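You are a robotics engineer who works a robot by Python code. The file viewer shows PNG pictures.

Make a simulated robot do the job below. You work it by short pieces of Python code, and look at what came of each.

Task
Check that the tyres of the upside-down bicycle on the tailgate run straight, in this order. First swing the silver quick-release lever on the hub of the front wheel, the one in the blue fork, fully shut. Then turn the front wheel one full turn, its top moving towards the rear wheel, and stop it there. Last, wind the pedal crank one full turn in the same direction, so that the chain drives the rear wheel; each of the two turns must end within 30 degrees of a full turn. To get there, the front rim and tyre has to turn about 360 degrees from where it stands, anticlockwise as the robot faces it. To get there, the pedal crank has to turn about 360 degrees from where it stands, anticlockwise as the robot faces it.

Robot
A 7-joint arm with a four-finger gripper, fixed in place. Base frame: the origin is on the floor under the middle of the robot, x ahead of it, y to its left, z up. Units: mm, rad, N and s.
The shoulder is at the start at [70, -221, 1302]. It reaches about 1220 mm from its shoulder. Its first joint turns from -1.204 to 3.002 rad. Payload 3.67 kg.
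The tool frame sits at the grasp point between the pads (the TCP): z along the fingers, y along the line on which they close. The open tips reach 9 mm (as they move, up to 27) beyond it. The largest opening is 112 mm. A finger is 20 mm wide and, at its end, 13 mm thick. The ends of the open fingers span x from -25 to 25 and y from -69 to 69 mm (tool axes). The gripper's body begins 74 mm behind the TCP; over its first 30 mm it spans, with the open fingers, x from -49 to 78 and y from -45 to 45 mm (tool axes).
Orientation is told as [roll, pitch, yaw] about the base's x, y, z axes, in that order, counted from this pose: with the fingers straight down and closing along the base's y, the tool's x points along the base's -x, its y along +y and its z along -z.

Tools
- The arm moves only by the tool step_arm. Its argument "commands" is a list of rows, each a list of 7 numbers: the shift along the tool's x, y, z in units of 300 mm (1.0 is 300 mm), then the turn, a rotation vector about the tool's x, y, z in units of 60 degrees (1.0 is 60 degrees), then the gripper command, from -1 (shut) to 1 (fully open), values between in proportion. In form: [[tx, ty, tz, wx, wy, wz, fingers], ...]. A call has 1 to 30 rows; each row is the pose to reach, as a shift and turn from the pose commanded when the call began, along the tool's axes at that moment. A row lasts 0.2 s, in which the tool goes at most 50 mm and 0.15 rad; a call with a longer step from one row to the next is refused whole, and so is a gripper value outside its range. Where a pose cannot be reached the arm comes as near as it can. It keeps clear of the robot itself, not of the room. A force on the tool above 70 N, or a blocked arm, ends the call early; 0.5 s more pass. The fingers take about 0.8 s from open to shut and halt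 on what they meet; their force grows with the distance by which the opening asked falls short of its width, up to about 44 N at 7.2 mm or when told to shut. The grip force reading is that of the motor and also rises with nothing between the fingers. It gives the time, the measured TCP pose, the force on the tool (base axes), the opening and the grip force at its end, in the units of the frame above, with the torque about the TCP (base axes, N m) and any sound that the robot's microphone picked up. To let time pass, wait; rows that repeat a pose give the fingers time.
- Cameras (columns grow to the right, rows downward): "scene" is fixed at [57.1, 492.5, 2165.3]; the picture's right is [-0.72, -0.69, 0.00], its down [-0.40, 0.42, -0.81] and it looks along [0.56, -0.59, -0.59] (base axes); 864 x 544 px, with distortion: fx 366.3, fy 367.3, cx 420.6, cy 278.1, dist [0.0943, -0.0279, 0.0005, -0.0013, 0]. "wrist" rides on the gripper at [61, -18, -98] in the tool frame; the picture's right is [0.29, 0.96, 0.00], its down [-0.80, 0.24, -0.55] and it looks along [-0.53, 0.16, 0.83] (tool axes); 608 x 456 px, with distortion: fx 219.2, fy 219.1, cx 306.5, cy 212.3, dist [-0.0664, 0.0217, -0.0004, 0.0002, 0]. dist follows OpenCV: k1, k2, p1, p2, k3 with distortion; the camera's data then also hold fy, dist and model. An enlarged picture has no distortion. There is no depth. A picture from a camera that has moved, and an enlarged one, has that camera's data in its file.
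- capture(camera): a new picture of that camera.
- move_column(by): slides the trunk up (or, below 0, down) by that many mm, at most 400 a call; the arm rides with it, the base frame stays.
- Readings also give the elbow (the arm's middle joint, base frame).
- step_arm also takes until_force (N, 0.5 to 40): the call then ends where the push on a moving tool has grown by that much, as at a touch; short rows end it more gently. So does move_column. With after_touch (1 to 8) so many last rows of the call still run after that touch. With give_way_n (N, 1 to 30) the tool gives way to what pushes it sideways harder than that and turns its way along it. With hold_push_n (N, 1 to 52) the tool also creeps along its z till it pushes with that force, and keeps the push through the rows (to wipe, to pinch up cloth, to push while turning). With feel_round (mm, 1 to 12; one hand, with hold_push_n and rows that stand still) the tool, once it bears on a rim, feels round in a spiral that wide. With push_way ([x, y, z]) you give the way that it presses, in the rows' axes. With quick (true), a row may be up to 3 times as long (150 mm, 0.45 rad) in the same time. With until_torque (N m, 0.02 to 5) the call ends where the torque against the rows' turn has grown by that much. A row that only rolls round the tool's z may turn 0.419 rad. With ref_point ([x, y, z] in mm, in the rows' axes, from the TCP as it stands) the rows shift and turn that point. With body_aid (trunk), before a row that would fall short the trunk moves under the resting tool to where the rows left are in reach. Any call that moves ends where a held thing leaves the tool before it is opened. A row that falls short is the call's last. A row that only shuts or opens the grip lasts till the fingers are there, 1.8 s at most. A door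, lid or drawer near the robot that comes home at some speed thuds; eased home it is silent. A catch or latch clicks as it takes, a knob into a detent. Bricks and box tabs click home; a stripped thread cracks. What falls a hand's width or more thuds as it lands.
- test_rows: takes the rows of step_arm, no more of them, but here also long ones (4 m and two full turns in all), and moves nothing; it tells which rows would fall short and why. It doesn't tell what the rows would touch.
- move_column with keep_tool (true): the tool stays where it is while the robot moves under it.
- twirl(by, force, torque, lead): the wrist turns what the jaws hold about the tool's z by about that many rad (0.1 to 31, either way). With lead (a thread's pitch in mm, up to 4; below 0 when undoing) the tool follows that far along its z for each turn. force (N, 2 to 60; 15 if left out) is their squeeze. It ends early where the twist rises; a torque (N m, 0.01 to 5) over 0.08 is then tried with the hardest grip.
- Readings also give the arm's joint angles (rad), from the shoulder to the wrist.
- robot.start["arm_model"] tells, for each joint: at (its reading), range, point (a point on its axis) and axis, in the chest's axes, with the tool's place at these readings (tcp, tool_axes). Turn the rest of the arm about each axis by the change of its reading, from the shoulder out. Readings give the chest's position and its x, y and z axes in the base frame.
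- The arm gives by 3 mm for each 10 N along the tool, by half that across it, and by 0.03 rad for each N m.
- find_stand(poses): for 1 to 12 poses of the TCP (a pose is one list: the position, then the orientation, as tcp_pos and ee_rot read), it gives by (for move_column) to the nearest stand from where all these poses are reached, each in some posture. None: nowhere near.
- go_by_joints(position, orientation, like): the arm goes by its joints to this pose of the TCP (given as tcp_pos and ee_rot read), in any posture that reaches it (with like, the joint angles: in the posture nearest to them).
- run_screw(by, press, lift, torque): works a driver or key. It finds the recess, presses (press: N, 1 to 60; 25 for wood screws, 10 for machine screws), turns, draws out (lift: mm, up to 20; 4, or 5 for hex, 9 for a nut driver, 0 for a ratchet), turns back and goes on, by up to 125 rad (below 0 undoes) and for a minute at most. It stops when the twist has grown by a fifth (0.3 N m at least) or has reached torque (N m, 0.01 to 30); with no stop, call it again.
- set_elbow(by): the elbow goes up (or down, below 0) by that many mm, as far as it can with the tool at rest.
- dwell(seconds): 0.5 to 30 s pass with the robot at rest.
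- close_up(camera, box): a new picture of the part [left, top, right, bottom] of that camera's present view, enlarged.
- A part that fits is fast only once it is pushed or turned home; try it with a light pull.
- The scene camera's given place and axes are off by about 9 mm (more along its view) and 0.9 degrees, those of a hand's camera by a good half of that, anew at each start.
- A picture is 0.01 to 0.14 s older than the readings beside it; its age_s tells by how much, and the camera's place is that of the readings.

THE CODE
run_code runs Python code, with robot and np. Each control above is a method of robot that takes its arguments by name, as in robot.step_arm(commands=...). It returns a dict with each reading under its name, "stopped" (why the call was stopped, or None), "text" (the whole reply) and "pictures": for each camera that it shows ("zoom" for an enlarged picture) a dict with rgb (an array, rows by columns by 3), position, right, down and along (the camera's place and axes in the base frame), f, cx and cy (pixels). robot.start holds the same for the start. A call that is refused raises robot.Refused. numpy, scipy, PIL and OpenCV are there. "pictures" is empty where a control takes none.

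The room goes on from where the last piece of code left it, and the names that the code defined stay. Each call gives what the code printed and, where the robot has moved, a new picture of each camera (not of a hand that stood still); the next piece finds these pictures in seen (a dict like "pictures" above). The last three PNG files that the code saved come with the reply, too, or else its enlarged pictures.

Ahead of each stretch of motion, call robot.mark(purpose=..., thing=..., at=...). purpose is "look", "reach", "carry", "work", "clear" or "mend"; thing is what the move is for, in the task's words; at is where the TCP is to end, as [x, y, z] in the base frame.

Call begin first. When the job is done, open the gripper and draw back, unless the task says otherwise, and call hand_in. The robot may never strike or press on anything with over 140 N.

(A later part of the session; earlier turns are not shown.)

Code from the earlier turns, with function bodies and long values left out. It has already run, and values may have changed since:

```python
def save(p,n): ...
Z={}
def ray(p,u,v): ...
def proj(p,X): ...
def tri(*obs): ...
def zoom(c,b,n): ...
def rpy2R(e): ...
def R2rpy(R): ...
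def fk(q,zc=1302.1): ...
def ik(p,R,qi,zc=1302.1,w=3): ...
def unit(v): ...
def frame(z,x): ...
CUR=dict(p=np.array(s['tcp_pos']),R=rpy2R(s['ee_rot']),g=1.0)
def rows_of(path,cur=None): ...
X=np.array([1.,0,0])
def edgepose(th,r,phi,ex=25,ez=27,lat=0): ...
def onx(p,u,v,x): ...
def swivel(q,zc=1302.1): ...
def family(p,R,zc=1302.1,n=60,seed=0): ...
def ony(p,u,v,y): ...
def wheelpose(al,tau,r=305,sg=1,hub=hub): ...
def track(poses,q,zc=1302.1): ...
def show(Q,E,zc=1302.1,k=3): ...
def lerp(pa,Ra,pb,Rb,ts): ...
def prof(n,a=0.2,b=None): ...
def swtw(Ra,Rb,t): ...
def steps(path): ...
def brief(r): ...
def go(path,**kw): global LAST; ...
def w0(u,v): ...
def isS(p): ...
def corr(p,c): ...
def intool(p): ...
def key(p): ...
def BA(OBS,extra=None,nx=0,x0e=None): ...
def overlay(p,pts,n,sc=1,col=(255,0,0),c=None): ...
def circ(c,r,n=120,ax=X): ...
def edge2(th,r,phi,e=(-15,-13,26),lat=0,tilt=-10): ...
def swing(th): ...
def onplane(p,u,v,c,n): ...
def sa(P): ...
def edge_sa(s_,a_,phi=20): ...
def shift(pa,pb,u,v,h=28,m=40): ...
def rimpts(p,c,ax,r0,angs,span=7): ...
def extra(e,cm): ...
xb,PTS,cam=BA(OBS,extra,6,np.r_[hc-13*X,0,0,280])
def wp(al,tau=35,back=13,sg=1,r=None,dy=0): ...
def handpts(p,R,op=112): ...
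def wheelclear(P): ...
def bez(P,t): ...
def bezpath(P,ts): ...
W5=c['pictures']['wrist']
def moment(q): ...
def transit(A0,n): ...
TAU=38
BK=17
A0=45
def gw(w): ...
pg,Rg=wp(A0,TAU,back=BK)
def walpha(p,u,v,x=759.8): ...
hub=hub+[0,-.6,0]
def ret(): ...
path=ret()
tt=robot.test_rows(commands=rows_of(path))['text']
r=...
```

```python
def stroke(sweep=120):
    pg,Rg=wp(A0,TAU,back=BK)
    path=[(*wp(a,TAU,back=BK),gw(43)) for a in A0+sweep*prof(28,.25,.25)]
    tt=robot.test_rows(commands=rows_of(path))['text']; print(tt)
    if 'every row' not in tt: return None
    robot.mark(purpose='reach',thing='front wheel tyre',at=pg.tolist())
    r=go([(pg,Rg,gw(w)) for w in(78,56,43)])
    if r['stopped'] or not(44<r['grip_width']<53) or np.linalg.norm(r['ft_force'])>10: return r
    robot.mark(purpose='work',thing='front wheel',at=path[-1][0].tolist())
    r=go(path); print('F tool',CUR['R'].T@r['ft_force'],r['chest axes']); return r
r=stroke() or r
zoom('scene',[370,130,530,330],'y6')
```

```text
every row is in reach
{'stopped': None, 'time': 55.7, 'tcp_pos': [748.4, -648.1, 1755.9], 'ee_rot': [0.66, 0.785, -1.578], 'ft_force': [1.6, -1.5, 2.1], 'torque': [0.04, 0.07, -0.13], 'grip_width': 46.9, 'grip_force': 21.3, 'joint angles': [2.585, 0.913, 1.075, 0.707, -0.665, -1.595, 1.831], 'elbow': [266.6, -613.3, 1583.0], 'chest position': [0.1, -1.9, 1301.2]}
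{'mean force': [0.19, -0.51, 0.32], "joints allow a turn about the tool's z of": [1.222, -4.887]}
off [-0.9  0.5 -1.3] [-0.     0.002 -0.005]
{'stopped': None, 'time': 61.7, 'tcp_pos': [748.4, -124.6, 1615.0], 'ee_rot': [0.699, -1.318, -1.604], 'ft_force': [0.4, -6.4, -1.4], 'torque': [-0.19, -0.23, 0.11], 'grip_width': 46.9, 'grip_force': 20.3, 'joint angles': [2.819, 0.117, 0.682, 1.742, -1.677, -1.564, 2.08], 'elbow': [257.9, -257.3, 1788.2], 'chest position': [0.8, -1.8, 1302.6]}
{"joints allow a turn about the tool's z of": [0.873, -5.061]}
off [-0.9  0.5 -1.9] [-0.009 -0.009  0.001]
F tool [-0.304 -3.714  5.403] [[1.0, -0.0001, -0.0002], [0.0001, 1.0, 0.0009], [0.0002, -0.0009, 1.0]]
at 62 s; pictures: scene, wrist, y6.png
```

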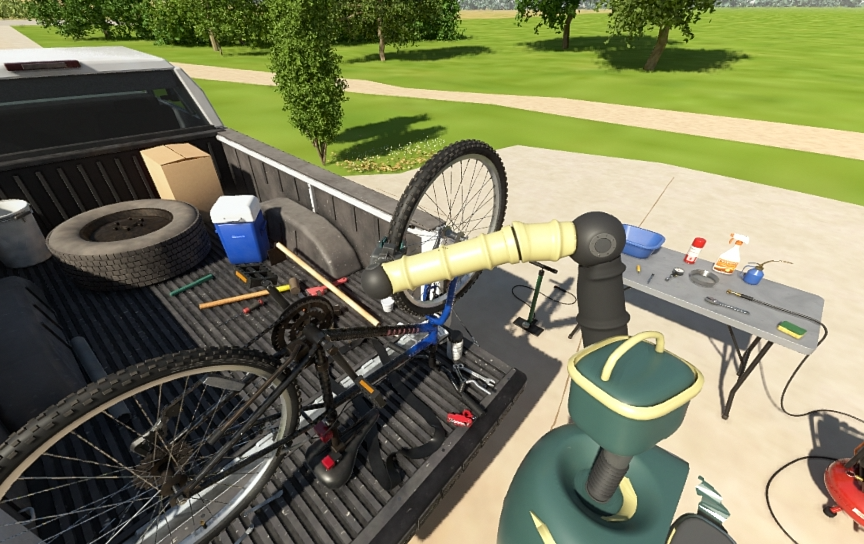

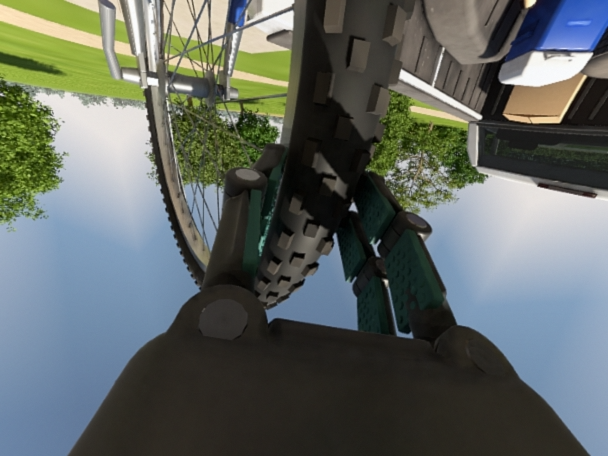

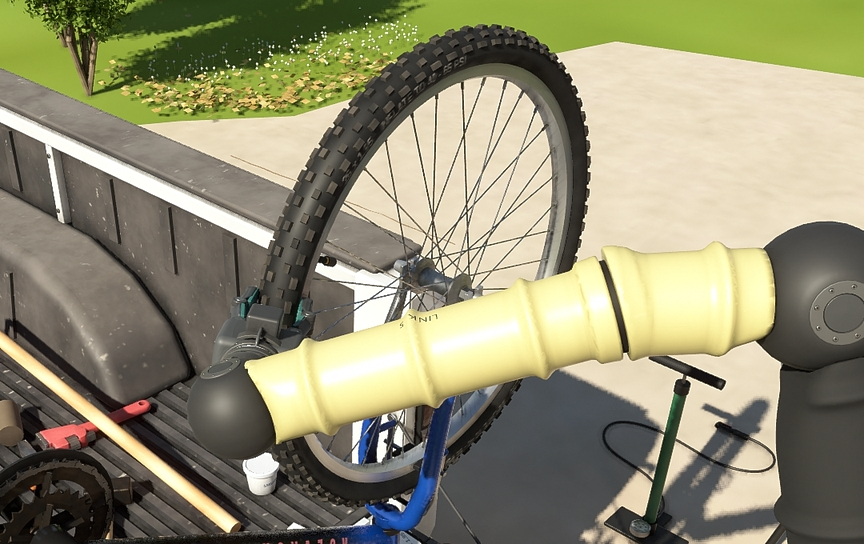

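```python
print('valve',walpha(Z['y6'],332,262))
path=ret()
tt=robot.test_rows(commands=rows_of(path))['text']; print(tt)
if 'every row' in tt:
    robot.mark(purpose='reach',thing='front wheel tyre',at=path[-1][0].tolist())
    r=go(path); print(r['chest axes'])
    zoom('scene',[370,130,530,330],'y7')
```

```text
valve (152.0, 229)
every row is in reach
{'stopped': None, 'time': 68.4, 'tcp_pos': [749.3, -647.6, 1756.1], 'ee_rot': [0.666, 0.783, -1.569], 'ft_force': [0.2, -0.2, -0.4], 'torque': [0.02, -0.01, 0.04], 'grip_width': 104.1, 'grip_force': 0.1, 'joint angles': [2.571, 0.915, 1.105, 0.702, -0.681, -1.6, 1.829], 'elbow': [268.7, -612.4, 1583.3], 'chest position': [1.0, -1.8, 1302.4]}
{"joints allow a turn about the tool's z of": [1.222, -4.887]}
off [-0.   1.  -1.1] [-0.002 -0.002 -0.   ]
[[1.0, 0.0, -0.0004], [0.0, 1.0, 0.0008], [0.0004, -0.0008, 1.0]]
at 68 s; pictures: scene, wrist, y7.png
```

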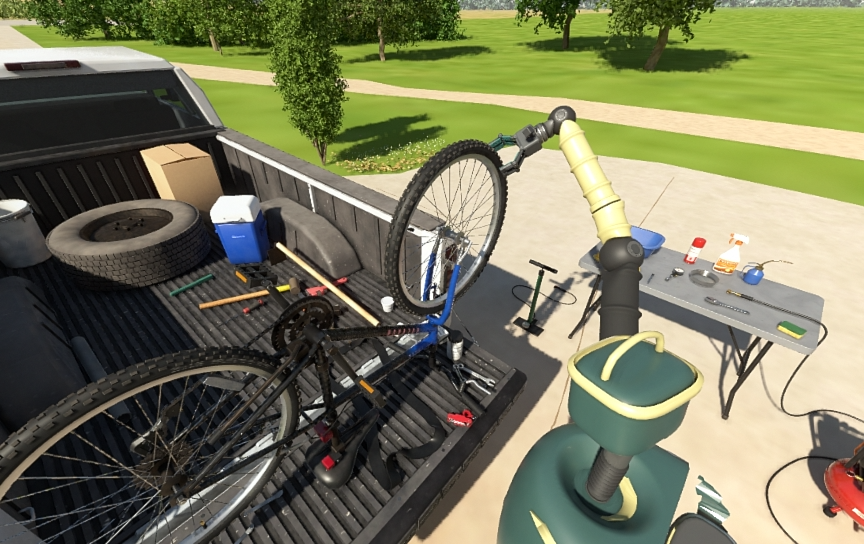

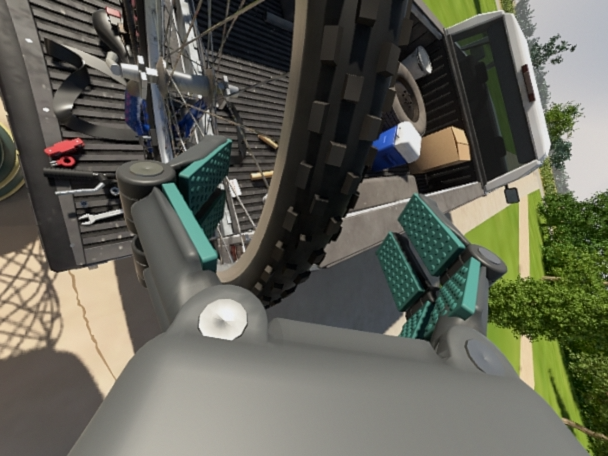

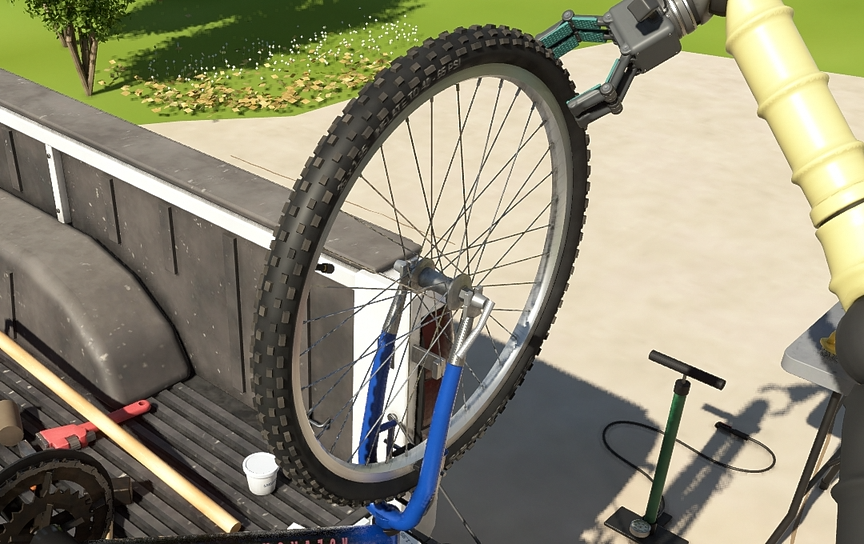

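```python
va=walpha(Z['y7'],330,269); print(va); SW=270-va[0]-.5
r=stroke(SW) or r
zoom('scene',[440,135,515,215],'s4'); print('tyre top',shift(Z['s'],Z['s4'],490,110),shift(Z['s'],Z['s4'],595,240))
```

```text
(154.1, 228)
every row is in reach
{'stopped': None, 'time': 70.1, 'tcp_pos': [747.8, -647.7, 1756.4], 'ee_rot': [0.66, 0.788, -1.582], 'ft_force': [-1.4, -0.8, 2.4], 'torque': [0.19, 0.2, -0.18], 'grip_width': 45.8, 'grip_force': 16.3, 'joint angles': [2.573, 0.918, 1.101, 0.709, -0.679, -1.595, 1.841], 'elbow': [267.0, -614.8, 1581.1], 'chest position': [0.6, -1.9, 1302.4]}
{'mean force': [-0.67, 0.03, 0.11], "joints allow a turn about the tool's z of": [1.222, -4.887]}
off [-1.5  0.9 -0.8] [ 0.003  0.002 -0.009]
{'stopped': None, 'time': 76.1, 'tcp_pos': [747.7, -130.0, 1641.2], 'ee_rot': [0.713, -1.221, -1.625], 'ft_force': [-0.3, -3.8, -3.0], 'torque': [0.27, -0.48, -0.28], 'grip_width': 44.4, 'grip_force': 13.1, 'joint angles': [2.834, 0.147, 0.698, 1.691, -1.623, -1.552, 2.065], 'elbow': [254.1, -272.5, 1787.3], 'chest position': [0.9, -1.7, 1302.4]}
{"joints allow a turn about the tool's z of": [0.873, -5.061]}
off [-1.6  2.5  0.3] [ 0.007 -0.017 -0.007]
F tool [ 1.551 -3.06   3.429] [[1.0, -0.0002, -0.0003], [0.0002, 1.0, 0.0008], [0.0003, -0.0008, 1.0]]
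tyre top (-4, -1, 0.96) (-2, -4, 0.99)
at 76 s; pictures: scene, wrist, s4.png
```

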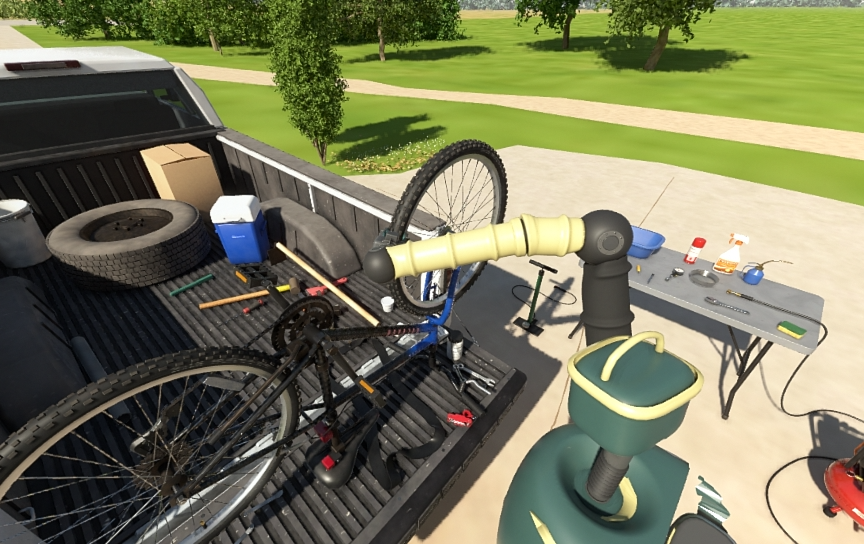

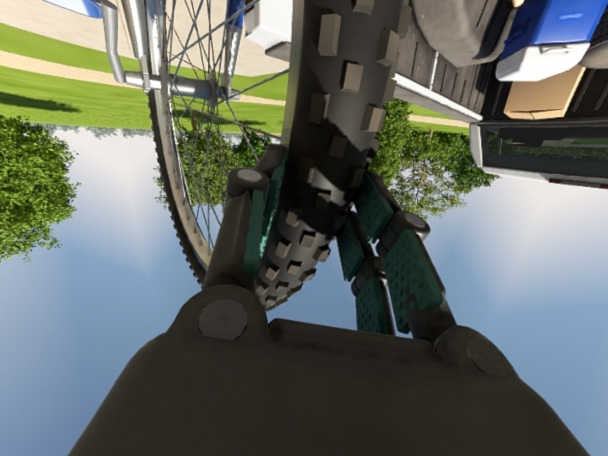

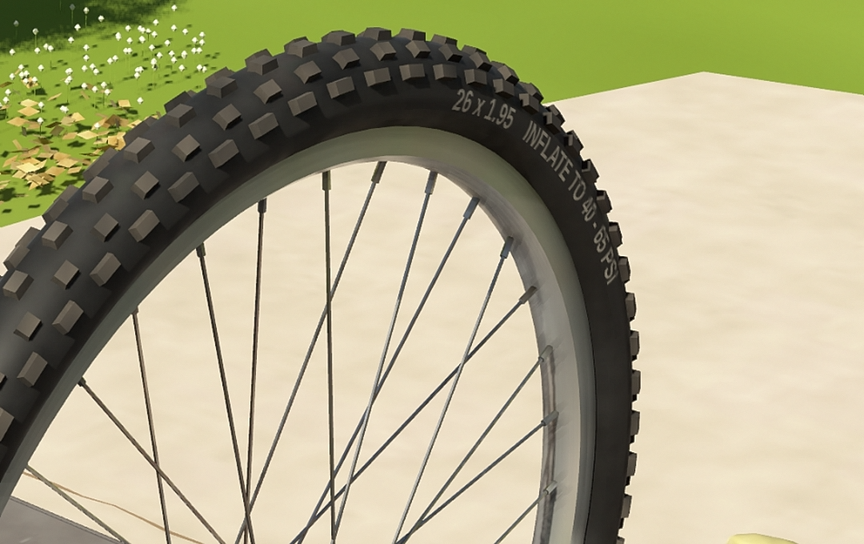

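```python
zoom('scene',[345,368,395,415],'p1'); zoom('scene',[305,322,350,365],'p2'); zoom('scene',[228,255,320,340],'p3')
print('crank x', [ony(cam(Z['y1']),u,v,150) for u,v in[(95,300),(137,318),(108,440),(138,440),(160,318),(185,318)]])
print('pedal x', [ony(cam(W5),u/2,v/2,110) for u,v in[(206,312),(270,312)]])
```

```text
crank x [array([ 678.8,  150. , 1462.3]), array([ 706.4,  150. , 1452.1]), array([ 674. ,  150. , 1346.5]), array([ 695.8,  150. , 1347.8]), array([ 723.1,  150. , 1454.4]), array([ 741.6,  150. , 1457. ])]
pedal x [array([ 571.9,  110. , 1323.8]), array([ 656.4,  110. , 1325.7])]
at 76 s; pictures: p1.png, p2.png, p3.png
```

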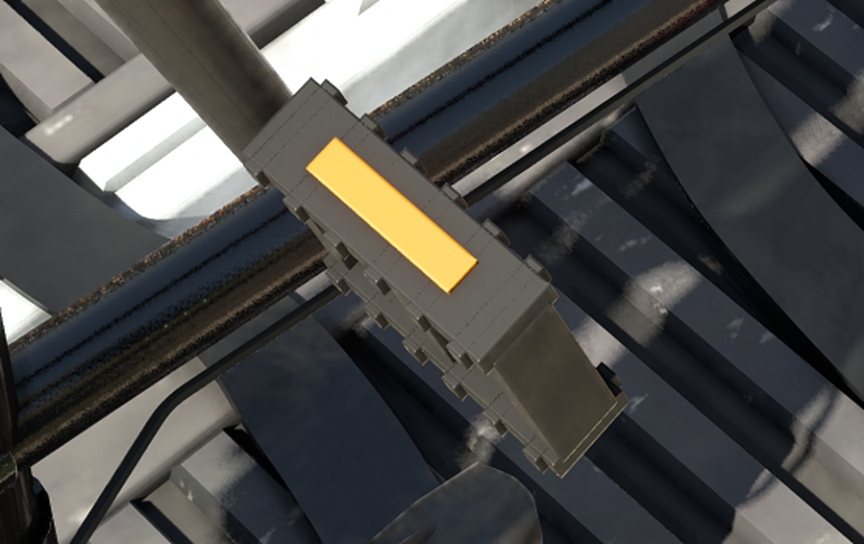

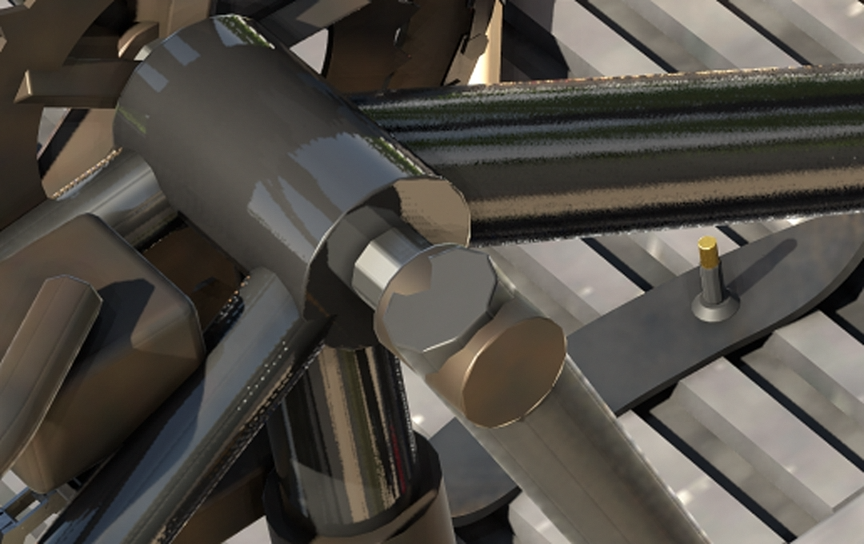

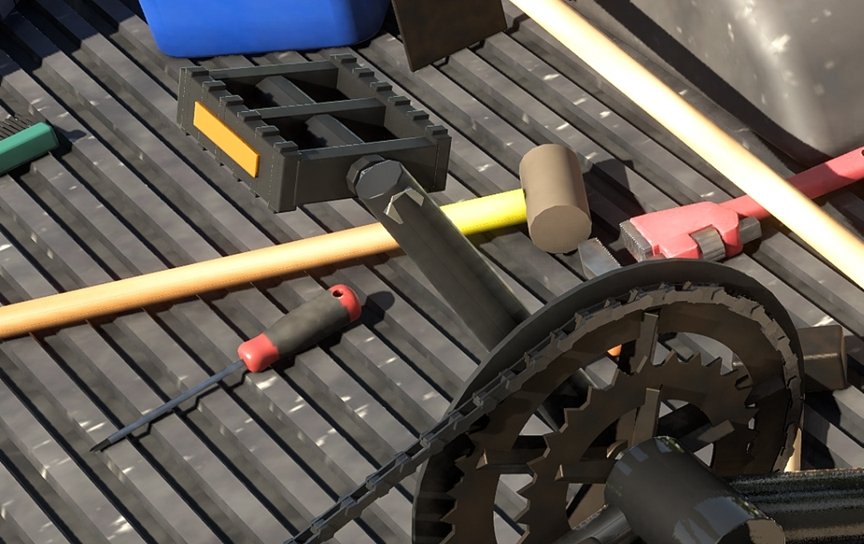

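```python
c1,c2,c3=cam(Z['p1']),cam(Z['p2']),cam(Z['p3'])
print('refl',onx(c1,464,276,589.4),onx(c1,321,153,640.7))
for xo in(570,572,574): print(xo,[onx(c1,u,v,xo).tolist() for u,v in[(553,284),(480,364),(628,400),(561,477)]])
for xi in(656,658,660): print(xi,[onx(c1,u,v,xi).tolist() for u,v in[(311,77),(243,153)]])
for x in(722,724,726): print('shell near',onx(c2,386,262,x),'far',onx(c2,190,98,1520-x))
for x in(690,695,700): print('bolt',onx(c2,442,302,x))
print('far crank end',tri((c3,377,181),(cam(Z['i']),374,416)))
print('far pedal inner',[onx(c3,u,v,862).tolist() for u,v in[(279,152),(449,134),(277,212),(446,189)]])
```

```text
refl [ 589.4  108.5 1326. ] [ 640.7  109.4 1326.9]
570 [[570.0, 97.6, 1330.5], [570.0, 120.6, 1323.1], [570.0, 77.5, 1266.5], [570.0, 99.9, 1258.6]]
572 [[572.0, 96.1, 1327.2], [572.0, 119.1, 1319.8], [572.0, 75.9, 1262.9], [572.0, 98.3, 1255.0]]
574 [[574.0, 94.5, 1323.9], [574.0, 117.6, 1316.4], [574.0, 74.2, 1259.4], [574.0, 96.8, 1251.4]]
656 [[656.0, 99.4, 1333.1], [656.0, 121.3, 1324.3]]
658 [[658.0, 98.1, 1330.3], [658.0, 120.0, 1321.4]]
660 [[660.0, 96.8, 1327.5], [660.0, 118.8, 1318.6]]
shell near [ 722.   154.9 1454.7] far [ 798.   154.2 1451. ]
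shell near [ 724.   153.9 1452.5] far [ 796.   155.1 1453. ]
shell near [ 726.   152.9 1450.3] far [ 794.   156.  1454.9]
bolt [ 690.   160.9 1470.3]
bolt [ 695.   158.3 1464.7]
bolt [ 700.   155.6 1459.2]
far crank end (array([ 836.2,  215.1, 1621.9]), [2.0, 2.0])
far pedal inner [[862.0, 238.6, 1637.1], [862.0, 173.3, 1612.4], [862.0, 246.0, 1612.3], [862.0, 180.2, 1588.3]]
at 76 s; pictures: none, as the robot has not moved
```

```python
BB=np.array([0,154.3,1452.7]); PC=np.array([614.5,97.4,1291.3]); RC=170.5
AL0=np.degrees(np.arctan2((PC-BB)[2],-(PC-BB)[1])); G0=17.6
def pp(al,beta,gam,back=8,sg=1,xc=608,rc=None):
    al,beta,gam=np.radians([al,beta,gam]); u=np.array([0,np.sin(gam),np.cos(gam)]); n=np.array([0,np.cos(gam),-np.sin(gam)])
    z=X*np.cos(beta)-u*np.sin(beta); R=frame(z,np.cross(sg*n,z))
    return BB+X*xc+(rc or RC)*np.array([0,-np.cos(al),np.sin(al)])-back*z,R
qn=np.array(r['joint angles']); ALE=A0+SW
pr,Rr=wp(ALE,TAU,back=75)
for beta in(30,45,60):
  for g1 in(G0,-10,-40):
    pg,Rg=pp(AL0,beta,G0,back=90)
    P=[(pr,Rr)]+[(pr+(pg-pr)*t,swtw(Rr,Rg,t)) for t in(.25,.5,.75,1)]+[pp(AL0+d,beta,G0+(g1-G0)*min(1,d/150)) for d in np.linspace(0,360,25)]
    Q,E=track(P,qn)
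    print(beta,g1,robot.test_rows(commands=rows_of([(p,R,0) for p,R in P]))['text'][:170]); print('    ',Q.min(0).round(2),Q.max(0).round(2),E.max().round(1))
```

```text
30 17.6 every row is in reach
     [ 2.64 -0.3   0.75  1.64 -1.89 -1.6   1.31] [ 2.92  0.36  1.15  2.33 -1.37 -1.04  2.08] 0.0
30 -10 every row is in reach
     [ 2.64 -0.18  0.75  1.69 -2.11 -1.6   1.65] [ 2.88  0.46  1.19  2.34 -1.44 -0.96  2.57] 0.0
30 -40 every row is in reach
     [ 2.4  -0.05  0.75  1.69 -2.49 -1.6   1.95] [ 2.87  0.56  1.22  2.41 -1.54 -0.89  2.98] 0.0
45 17.6 every row is in reach
     [ 2.58 -0.24  0.75  1.48 -1.59 -1.6   1.16] [ 2.87  0.39  1.22  2.21 -1.18 -1.08  2.04] 0.0
45 -10 every row is in reach
     [ 2.58 -0.09  0.75  1.63 -1.79 -1.6   1.42] [ 2.87  0.5   1.26  2.25 -1.2  -0.8   2.22] 0.0
45 -40 every row is in reach
     [ 2.44  0.05  0.75  1.69 -2.34 -1.6   1.62] [ 2.87  0.62  1.27  2.37 -1.34 -0.71  2.83] 0.0
60 17.6 every row is in reach
     [ 2.5  -0.23  0.75  1.31 -1.56 -1.65  1.08] [ 2.87  0.4   1.26  2.08 -1.02 -1.19  2.04] 0.0
60 -10 every row is in reach
     [ 2.5  -0.04  0.75  1.5  -1.56 -1.6   1.26] [ 2.87  0.51  1.33  2.15 -0.99 -0.81  2.04] 0.0
60 -40 every row is in reach
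     [ 2.45  0.1   0.75  1.69 -2.01 -1.6   1.39] [ 2.87  0.65  1.36  2.28 -1.05 -0.42  2.49] 0.0
at 76 s; pictures: scene, wrist
```

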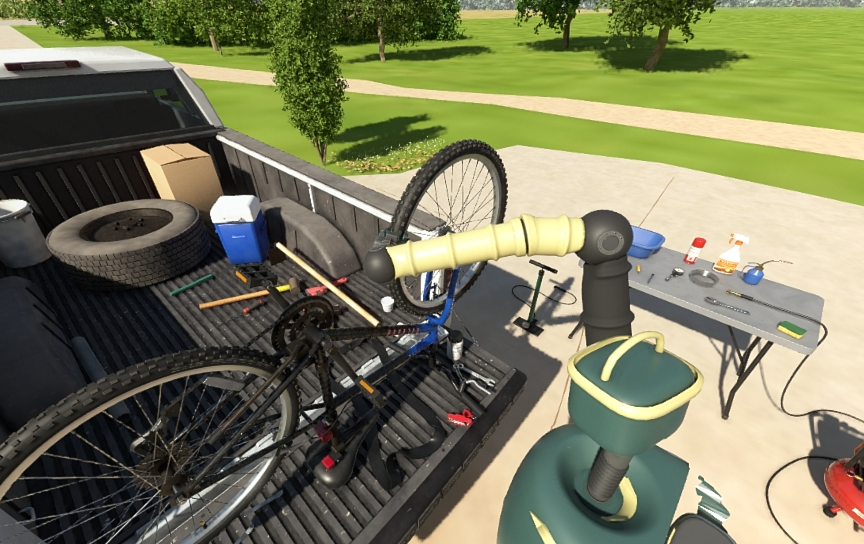

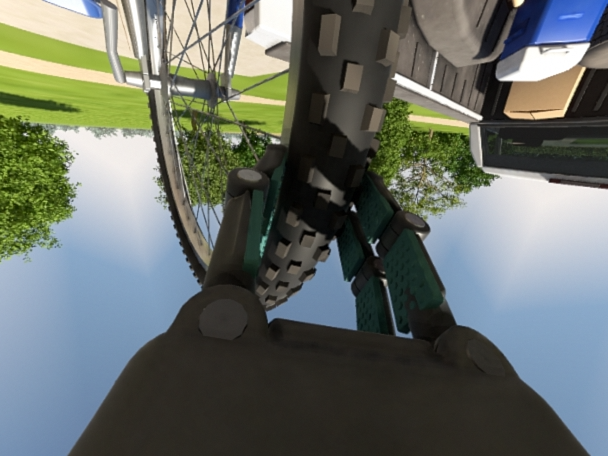

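```python
BETA=45
pa,Ra=CUR['p'].copy(),CUR['R'].copy()
pg,Rg=pp(AL0,BETA,G0,back=85)
ts=prof(19,.25,.35)
B,Ln=bezpath([pa,pa-Ra[:,2]*190,pg-Rg[:,2]*110,pg],ts)
path=[(pa,Ra,gw(60)),(pa,Ra,gw(85))]+[(b,swtw(Ra,Rg,float(np.clip((t-.12)/.85,0,1))),gw(100-20*np.clip((t-.5)/.4,0,1))) for b,t in zip(B,ts)]
print(Ln,steps(path),[round(wheelclear(handpts(p,R,56*(g+1)))) for p,R,g in path]); print([round(handpts(p,R,56*(g+1))[:,0].max()) for p,R,g in path]); print([p.round().tolist() for p,R,g in path[::3]])
tt=robot.test_rows(commands=rows_of(path))['text']; print(tt)
if 'every row' in tt:
    robot.mark(purpose='reach',thing='pedal crank',at=pg.tolist())
    r=go(path); print(r['chest axes'])
    zoom('scene',[440,135,515,215],'s4'); print('tyre top',shift(Z['s'],Z['s4'],490,110),shift(Z['s'],Z['s4'],595,240))
```

```text
507.5834494352945 (np.float64(38.105209416839806), 0.10251448162082283) [4, 14, 22, 24, 30, 45, 71, 101, 126, 149, 171, 192, 210, 228, 244, 256, 263, 263, 261, 258, 257]
[799, 809, 813, 805, 792, 773, 751, 727, 703, 680, 657, 635, 614, 595, 580, 572, 569, 571, 577, 582, 584]
[[749.0, -133.0, 1641.0], [739.0, -121.0, 1644.0], [684.0, -58.0, 1640.0], [613.0, 15.0, 1589.0], [557.0, 73.0, 1509.0], [528.0, 112.0, 1415.0], [541.0, 118.0, 1358.0]]
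every row is in reach
{'stopped': None, 'time': 82.2, 'tcp_pos': [548.6, 117.4, 1346.8], 'ee_rot': [-0.425, -0.743, 0.298], 'ft_force': [-1.0, -0.7, 0.2], 'torque': [0.0, -0.04, 0.0], 'grip_width': 79.7, 'grip_force': 0.0, 'joint angles': [2.576, 0.126, 1.199, 2.159, -1.511, -1.372, 1.754], 'elbow': [359.7, -254.4, 1732.6], 'chest position': [0.9, -0.4, 1301.3]}
{"joints allow a turn about the tool's z of": [1.222, -4.712]}
off [ 0.7  1.6 -2.4] [-0.001 -0.004  0.002]
[[1.0, 0.0, -0.0005], [0.0, 1.0, 0.0005], [0.0005, -0.0005, 1.0]]
tyre top (-4, -2, 0.93) (-2, -5, 0.99)
at 82 s; pictures: scene, wrist, s4.png
```

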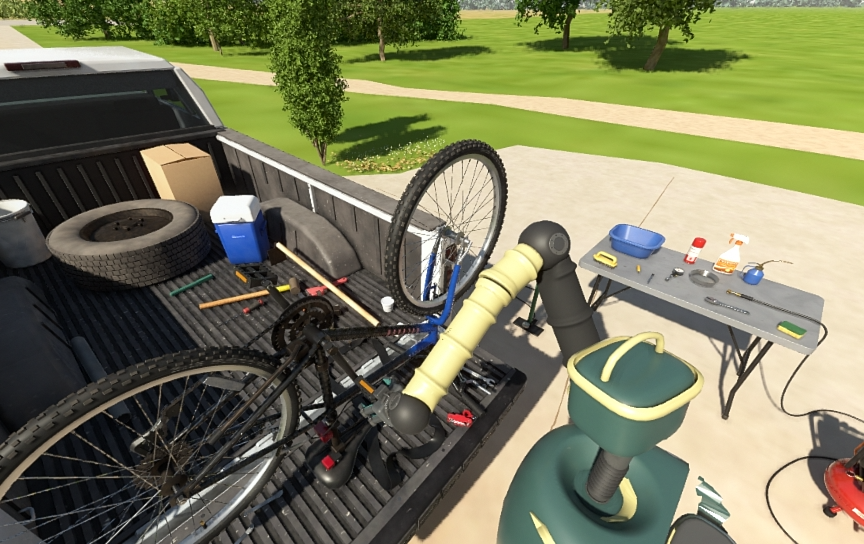

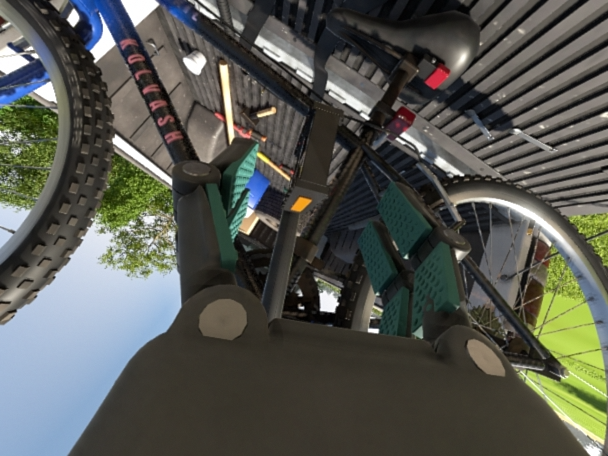

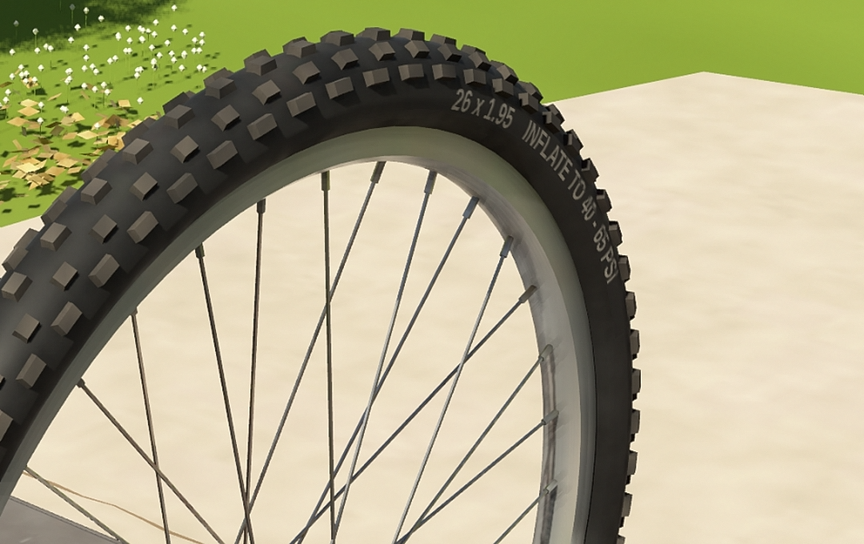

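```python
W7=seen['wrist']; zoom('wrist',[230,90,410,230],'p4')
def box(c,g):
    g=np.radians(g); u=np.array([0,np.sin(g),np.cos(g)]); n=np.array([0,np.cos(g),-np.sin(g)]); out=[]
    for t in np.linspace(-1,1,15):
        for a in(-1,1):
            for b in(-1,1): out+=[c+42.5*t*X+34*a*u+12*b*n,c+42.5*a*X+34*t*u+12*b*n,c+42.5*a*X+34*b*u+12*t*n]
    return np.array(out)
overlay(Z['p4'],box(PC,G0),'o1.png',2)
overlay(W7,np.r_[[BB+X*(695-20*t)+(PC-BB)*[0,1,1]*t for t in np.linspace(0,1,30)],circ(hub-13*X,280,200),[PTS['rnut']]],'o2.png',2)
zoom('scene',[0,300,340,544],'f3')
```

```text
at 82 s; pictures: o1.png, o2.png, f3.png
```

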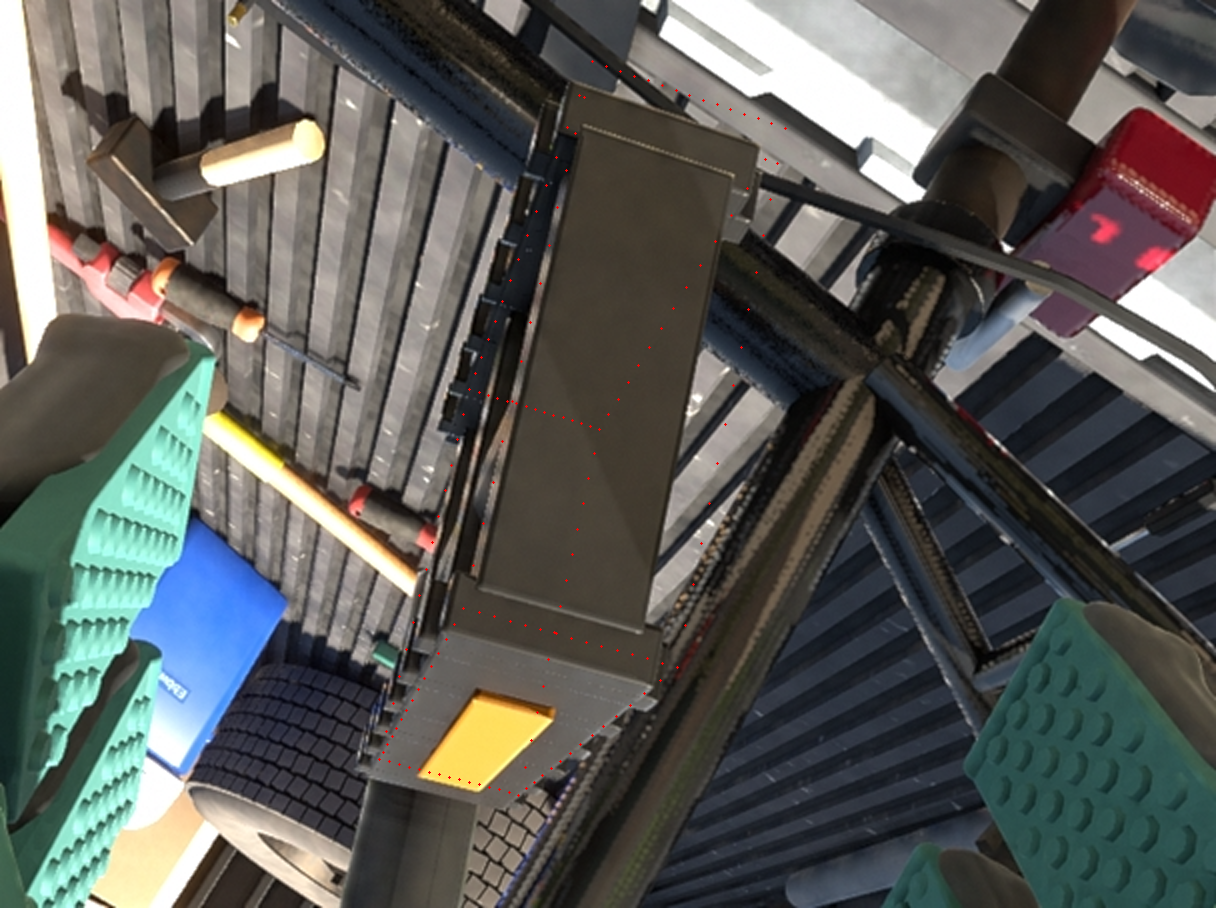

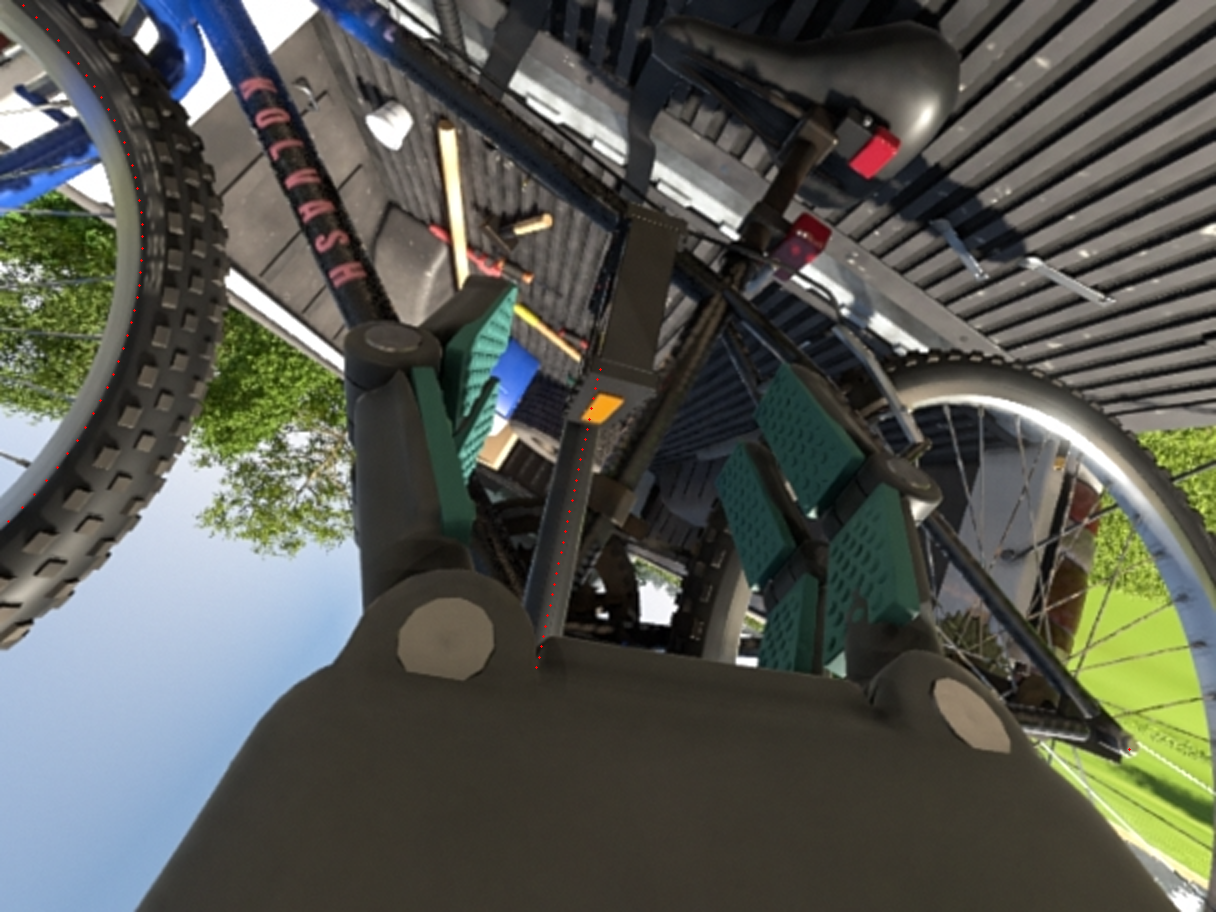

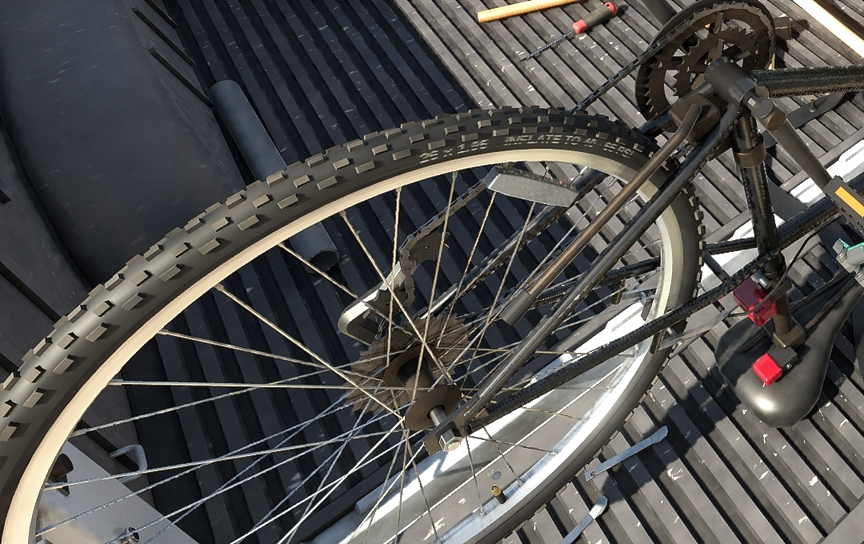

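```python
c4=cam(Z['p4']); CO=[]
for a,b in[((553,284),(446,626)),((480,364),(654,686)),((628,400),(570,83)),((561,477),(758,146)),((311,77),(368,778))]:
    P,e=tri((c1,*a),(c4,b[0]/2,b[1]/2)); CO.append(P); print(P,e)
CO=np.array(CO); pc=CO[:4].mean(0); up=CO[:2].mean(0)-CO[2:4].mean(0); print(pc,np.degrees(np.arctan2(up[1],up[2])),np.linalg.norm(up))
print('scene only',np.mean([onx(c1,u,v,pc[0]) for u,v in[(553,284),(480,364),(628,400),(561,477)]],0))
```

```text
[ 570.6   96.6 1330.1] [0.8, 0.8]
[ 571.   119.1 1322.9] [1.3, 1.3]
[ 570.6   76.3 1266.8] [1.3, 1.3]
[ 571.3   98.3 1258.5] [1.6, 1.6]
[ 658.3   97.2 1330.4] [0.9, 0.9]
[ 570.875   97.575 1294.575] 17.840671620169477 67.07568486418896
scene only [ 570.9     98.225 1293.2  ]
at 82 s; pictures: none, as the robot has not moved
```

```python
CUR['p']=CUR['p']+np.array([0,1.1,-1.3])
BB=np.array([0,153.8,1454.3]); PC=np.array([614.5,97.0,1294.2]); RC=169.9
AL0=np.degrees(np.arctan2((PC-BB)[2],-(PC-BB)[1])); G0=17.8
pg,Rg=pp(AL0,BETA,G0,back=10); pa=CUR['p'].copy()
ts=prof(7,.3,.45)
path=[(pa+(pg-pa)*t,Rg,gw(80-22*t)) for t in ts]+[(pg,Rg,gw(38)),(pg,Rg,gw(20))]
robot.mark(purpose='reach',thing='pedal crank',at=pg.tolist())
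r=go(path); print('F tool',CUR['R'].T@r['ft_force'])
zoom('scene',[330,350,410,430],'p5')
P=[pp(AL0+d,BETA,G0,back=10) for d in 360*prof(30,.1)]
print(robot.test_rows(commands=rows_of([(p,R,0) for p,R in P]))['text'])
```

```text
{'stopped': None, 'time': 85.2, 'tcp_pos': [599.3, 98.2, 1301.8], 'ee_rot': [-0.425, -0.742, 0.3], 'ft_force': [-0.9, 1.0, 1.0], 'torque': [0.0, 0.01, -0.15], 'grip_width': 25.6, 'grip_force': 35.1, 'joint angles': [2.499, 0.133, 1.098, 2.145, -1.632, -1.318, 1.763], 'elbow': [394.1, -257.6, 1707.9], 'chest position': [0.6, 0.1, 1302.4]}
{'mean force': [-0.34, 0.93, 0.07], "joints allow a turn about the tool's z of": [1.222, -4.712]}
off [-1.6 -1.   0.9] [ 0.002 -0.003  0.004]
F tool [-0.253  0.646 -1.526]
every row is in reach
at 85 s; pictures: scene, wrist, p5.png
```

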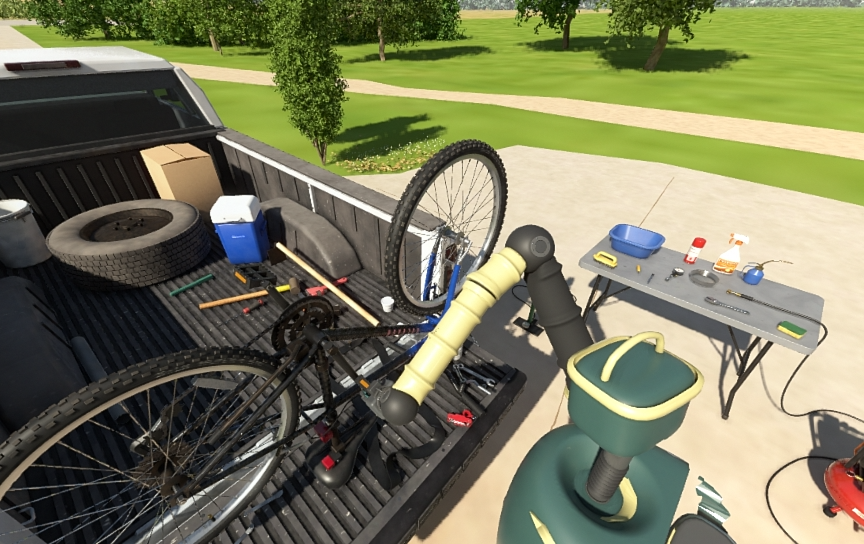

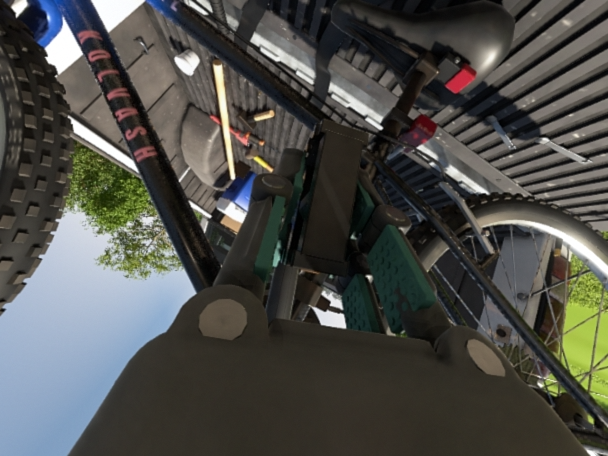

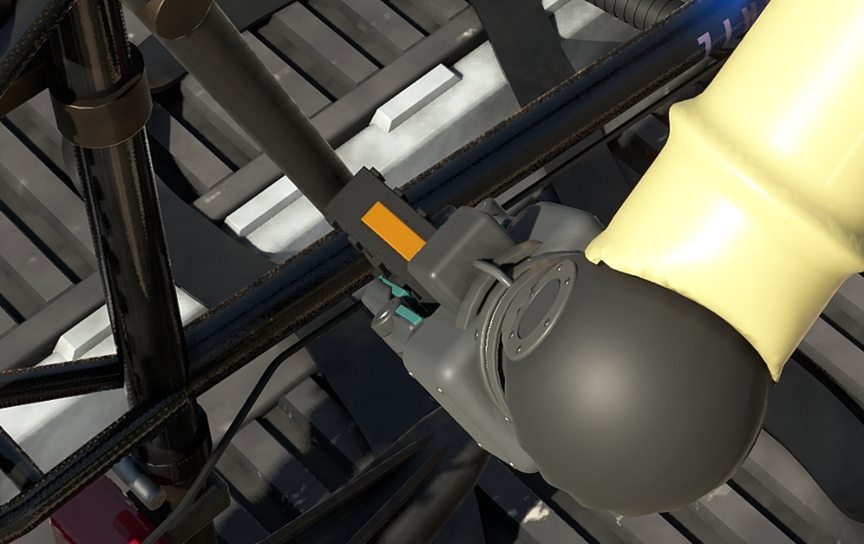

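```python
path=[(*pp(AL0+d,BETA,G0,back=10,rc=RC+.4),gw(20)) for d in 180*prof(30,.35,.12)]
tt=robot.test_rows(commands=rows_of(path))['text']; print(tt,steps(path))
if 'every row' in tt:
    robot.mark(purpose='work',thing='pedal crank',at=path[-1][0].tolist())
    r=go(path); print('F tool',CUR['R'].T@r['ft_force'],r['chest axes'])
```

```text
every row is in reach (np.float64(23.259393049668912), 0.0)
{'stopped': None, 'time': 91.8, 'tcp_pos': [599.5, 211.8, 1621.0], 'ee_rot': [-0.424, -0.725, 0.294], 'ft_force': [-3.0, -0.2, 0.3], 'torque': [0.06, 0.61, -0.05], 'grip_width': 25.6, 'grip_force': 34.7, 'joint angles': [2.709, 0.019, 1.29, 1.532, -1.239, -1.543, 1.199], 'elbow': [296.3, -197.5, 1771.1], 'chest position': [0.3, -0.0, 1302.1]}
{"joints allow a turn about the tool's z of": [1.92, -4.189]}
off [-1.4 -1.1 -0.5] [-0.002  0.013 -0.001]
F tool [ 1.963 -0.282 -2.28 ] [[1.0, 0.0001, 0.0002], [-0.0001, 1.0, 0.0001], [-0.0002, -0.0001, 1.0]]
at 92 s; pictures: scene, wrist
```

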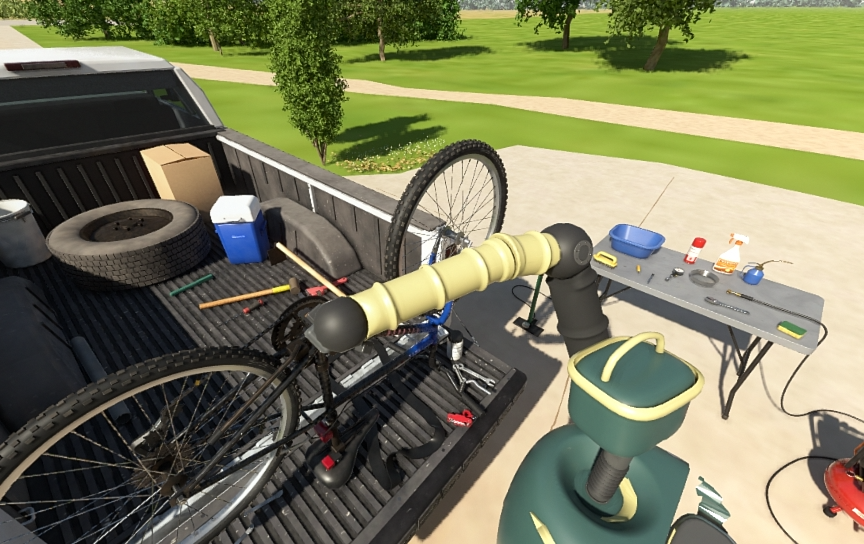

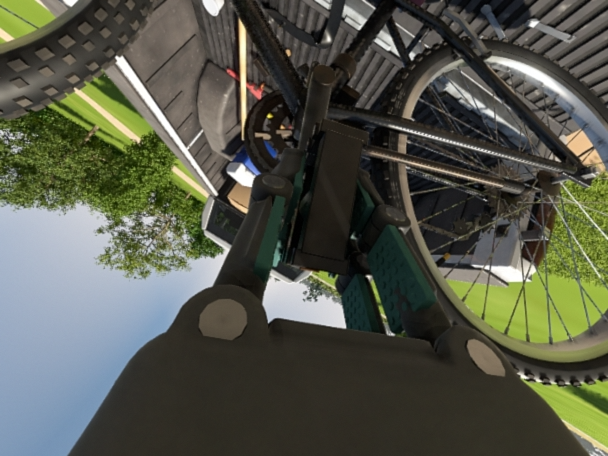

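```python
path=[(*pp(AL0+180+d,BETA,G0,back=10,rc=RC+.4*(1-(d/180)**6)),gw(20)) for d in 180*prof(30,.15,.45)]
tt=robot.test_rows(commands=rows_of(path))['text']; print(tt,steps(path))
if 'every row' in tt:
    robot.mark(purpose='work',thing='pedal crank',at=path[-1][0].tolist())
    r=go(path); print('F tool',CUR['R'].T@r['ft_force'],r['chest axes'])
    zoom('scene',[0,300,340,544],'f4'); zoom('scene',[228,255,320,340],'p6')
```

```text
every row is in reach (np.float64(25.408341348499114), 0.0)
{'stopped': None, 'time': 100.9, 'tcp_pos': [598.6, 97.4, 1300.4], 'ee_rot': [-0.431, -0.746, 0.304], 'ft_force': [-2.6, 0.4, -0.1], 'torque': [-0.04, -0.22, -0.05], 'grip_width': 25.6, 'grip_force': 34.9, 'joint angles': [2.613, 0.066, 1.005, 2.149, -1.574, -1.185, 1.773], 'elbow': [349.9, -226.4, 1742.7], 'chest position': [0.6, 0.1, 1302.1]}
{"joints allow a turn about the tool's z of": [1.222, -4.712]}
off [-2.3 -1.8 -0.5] [-0.001 -0.008  0.004]
F tool [ 1.819  0.411 -1.858] [[1.0, 0.0, 0.0], [0.0, 1.0, 0.0], [0.0, 0.0, 1.0]]
at 103 s; pictures: scene, wrist, f4.png, p6.png
```

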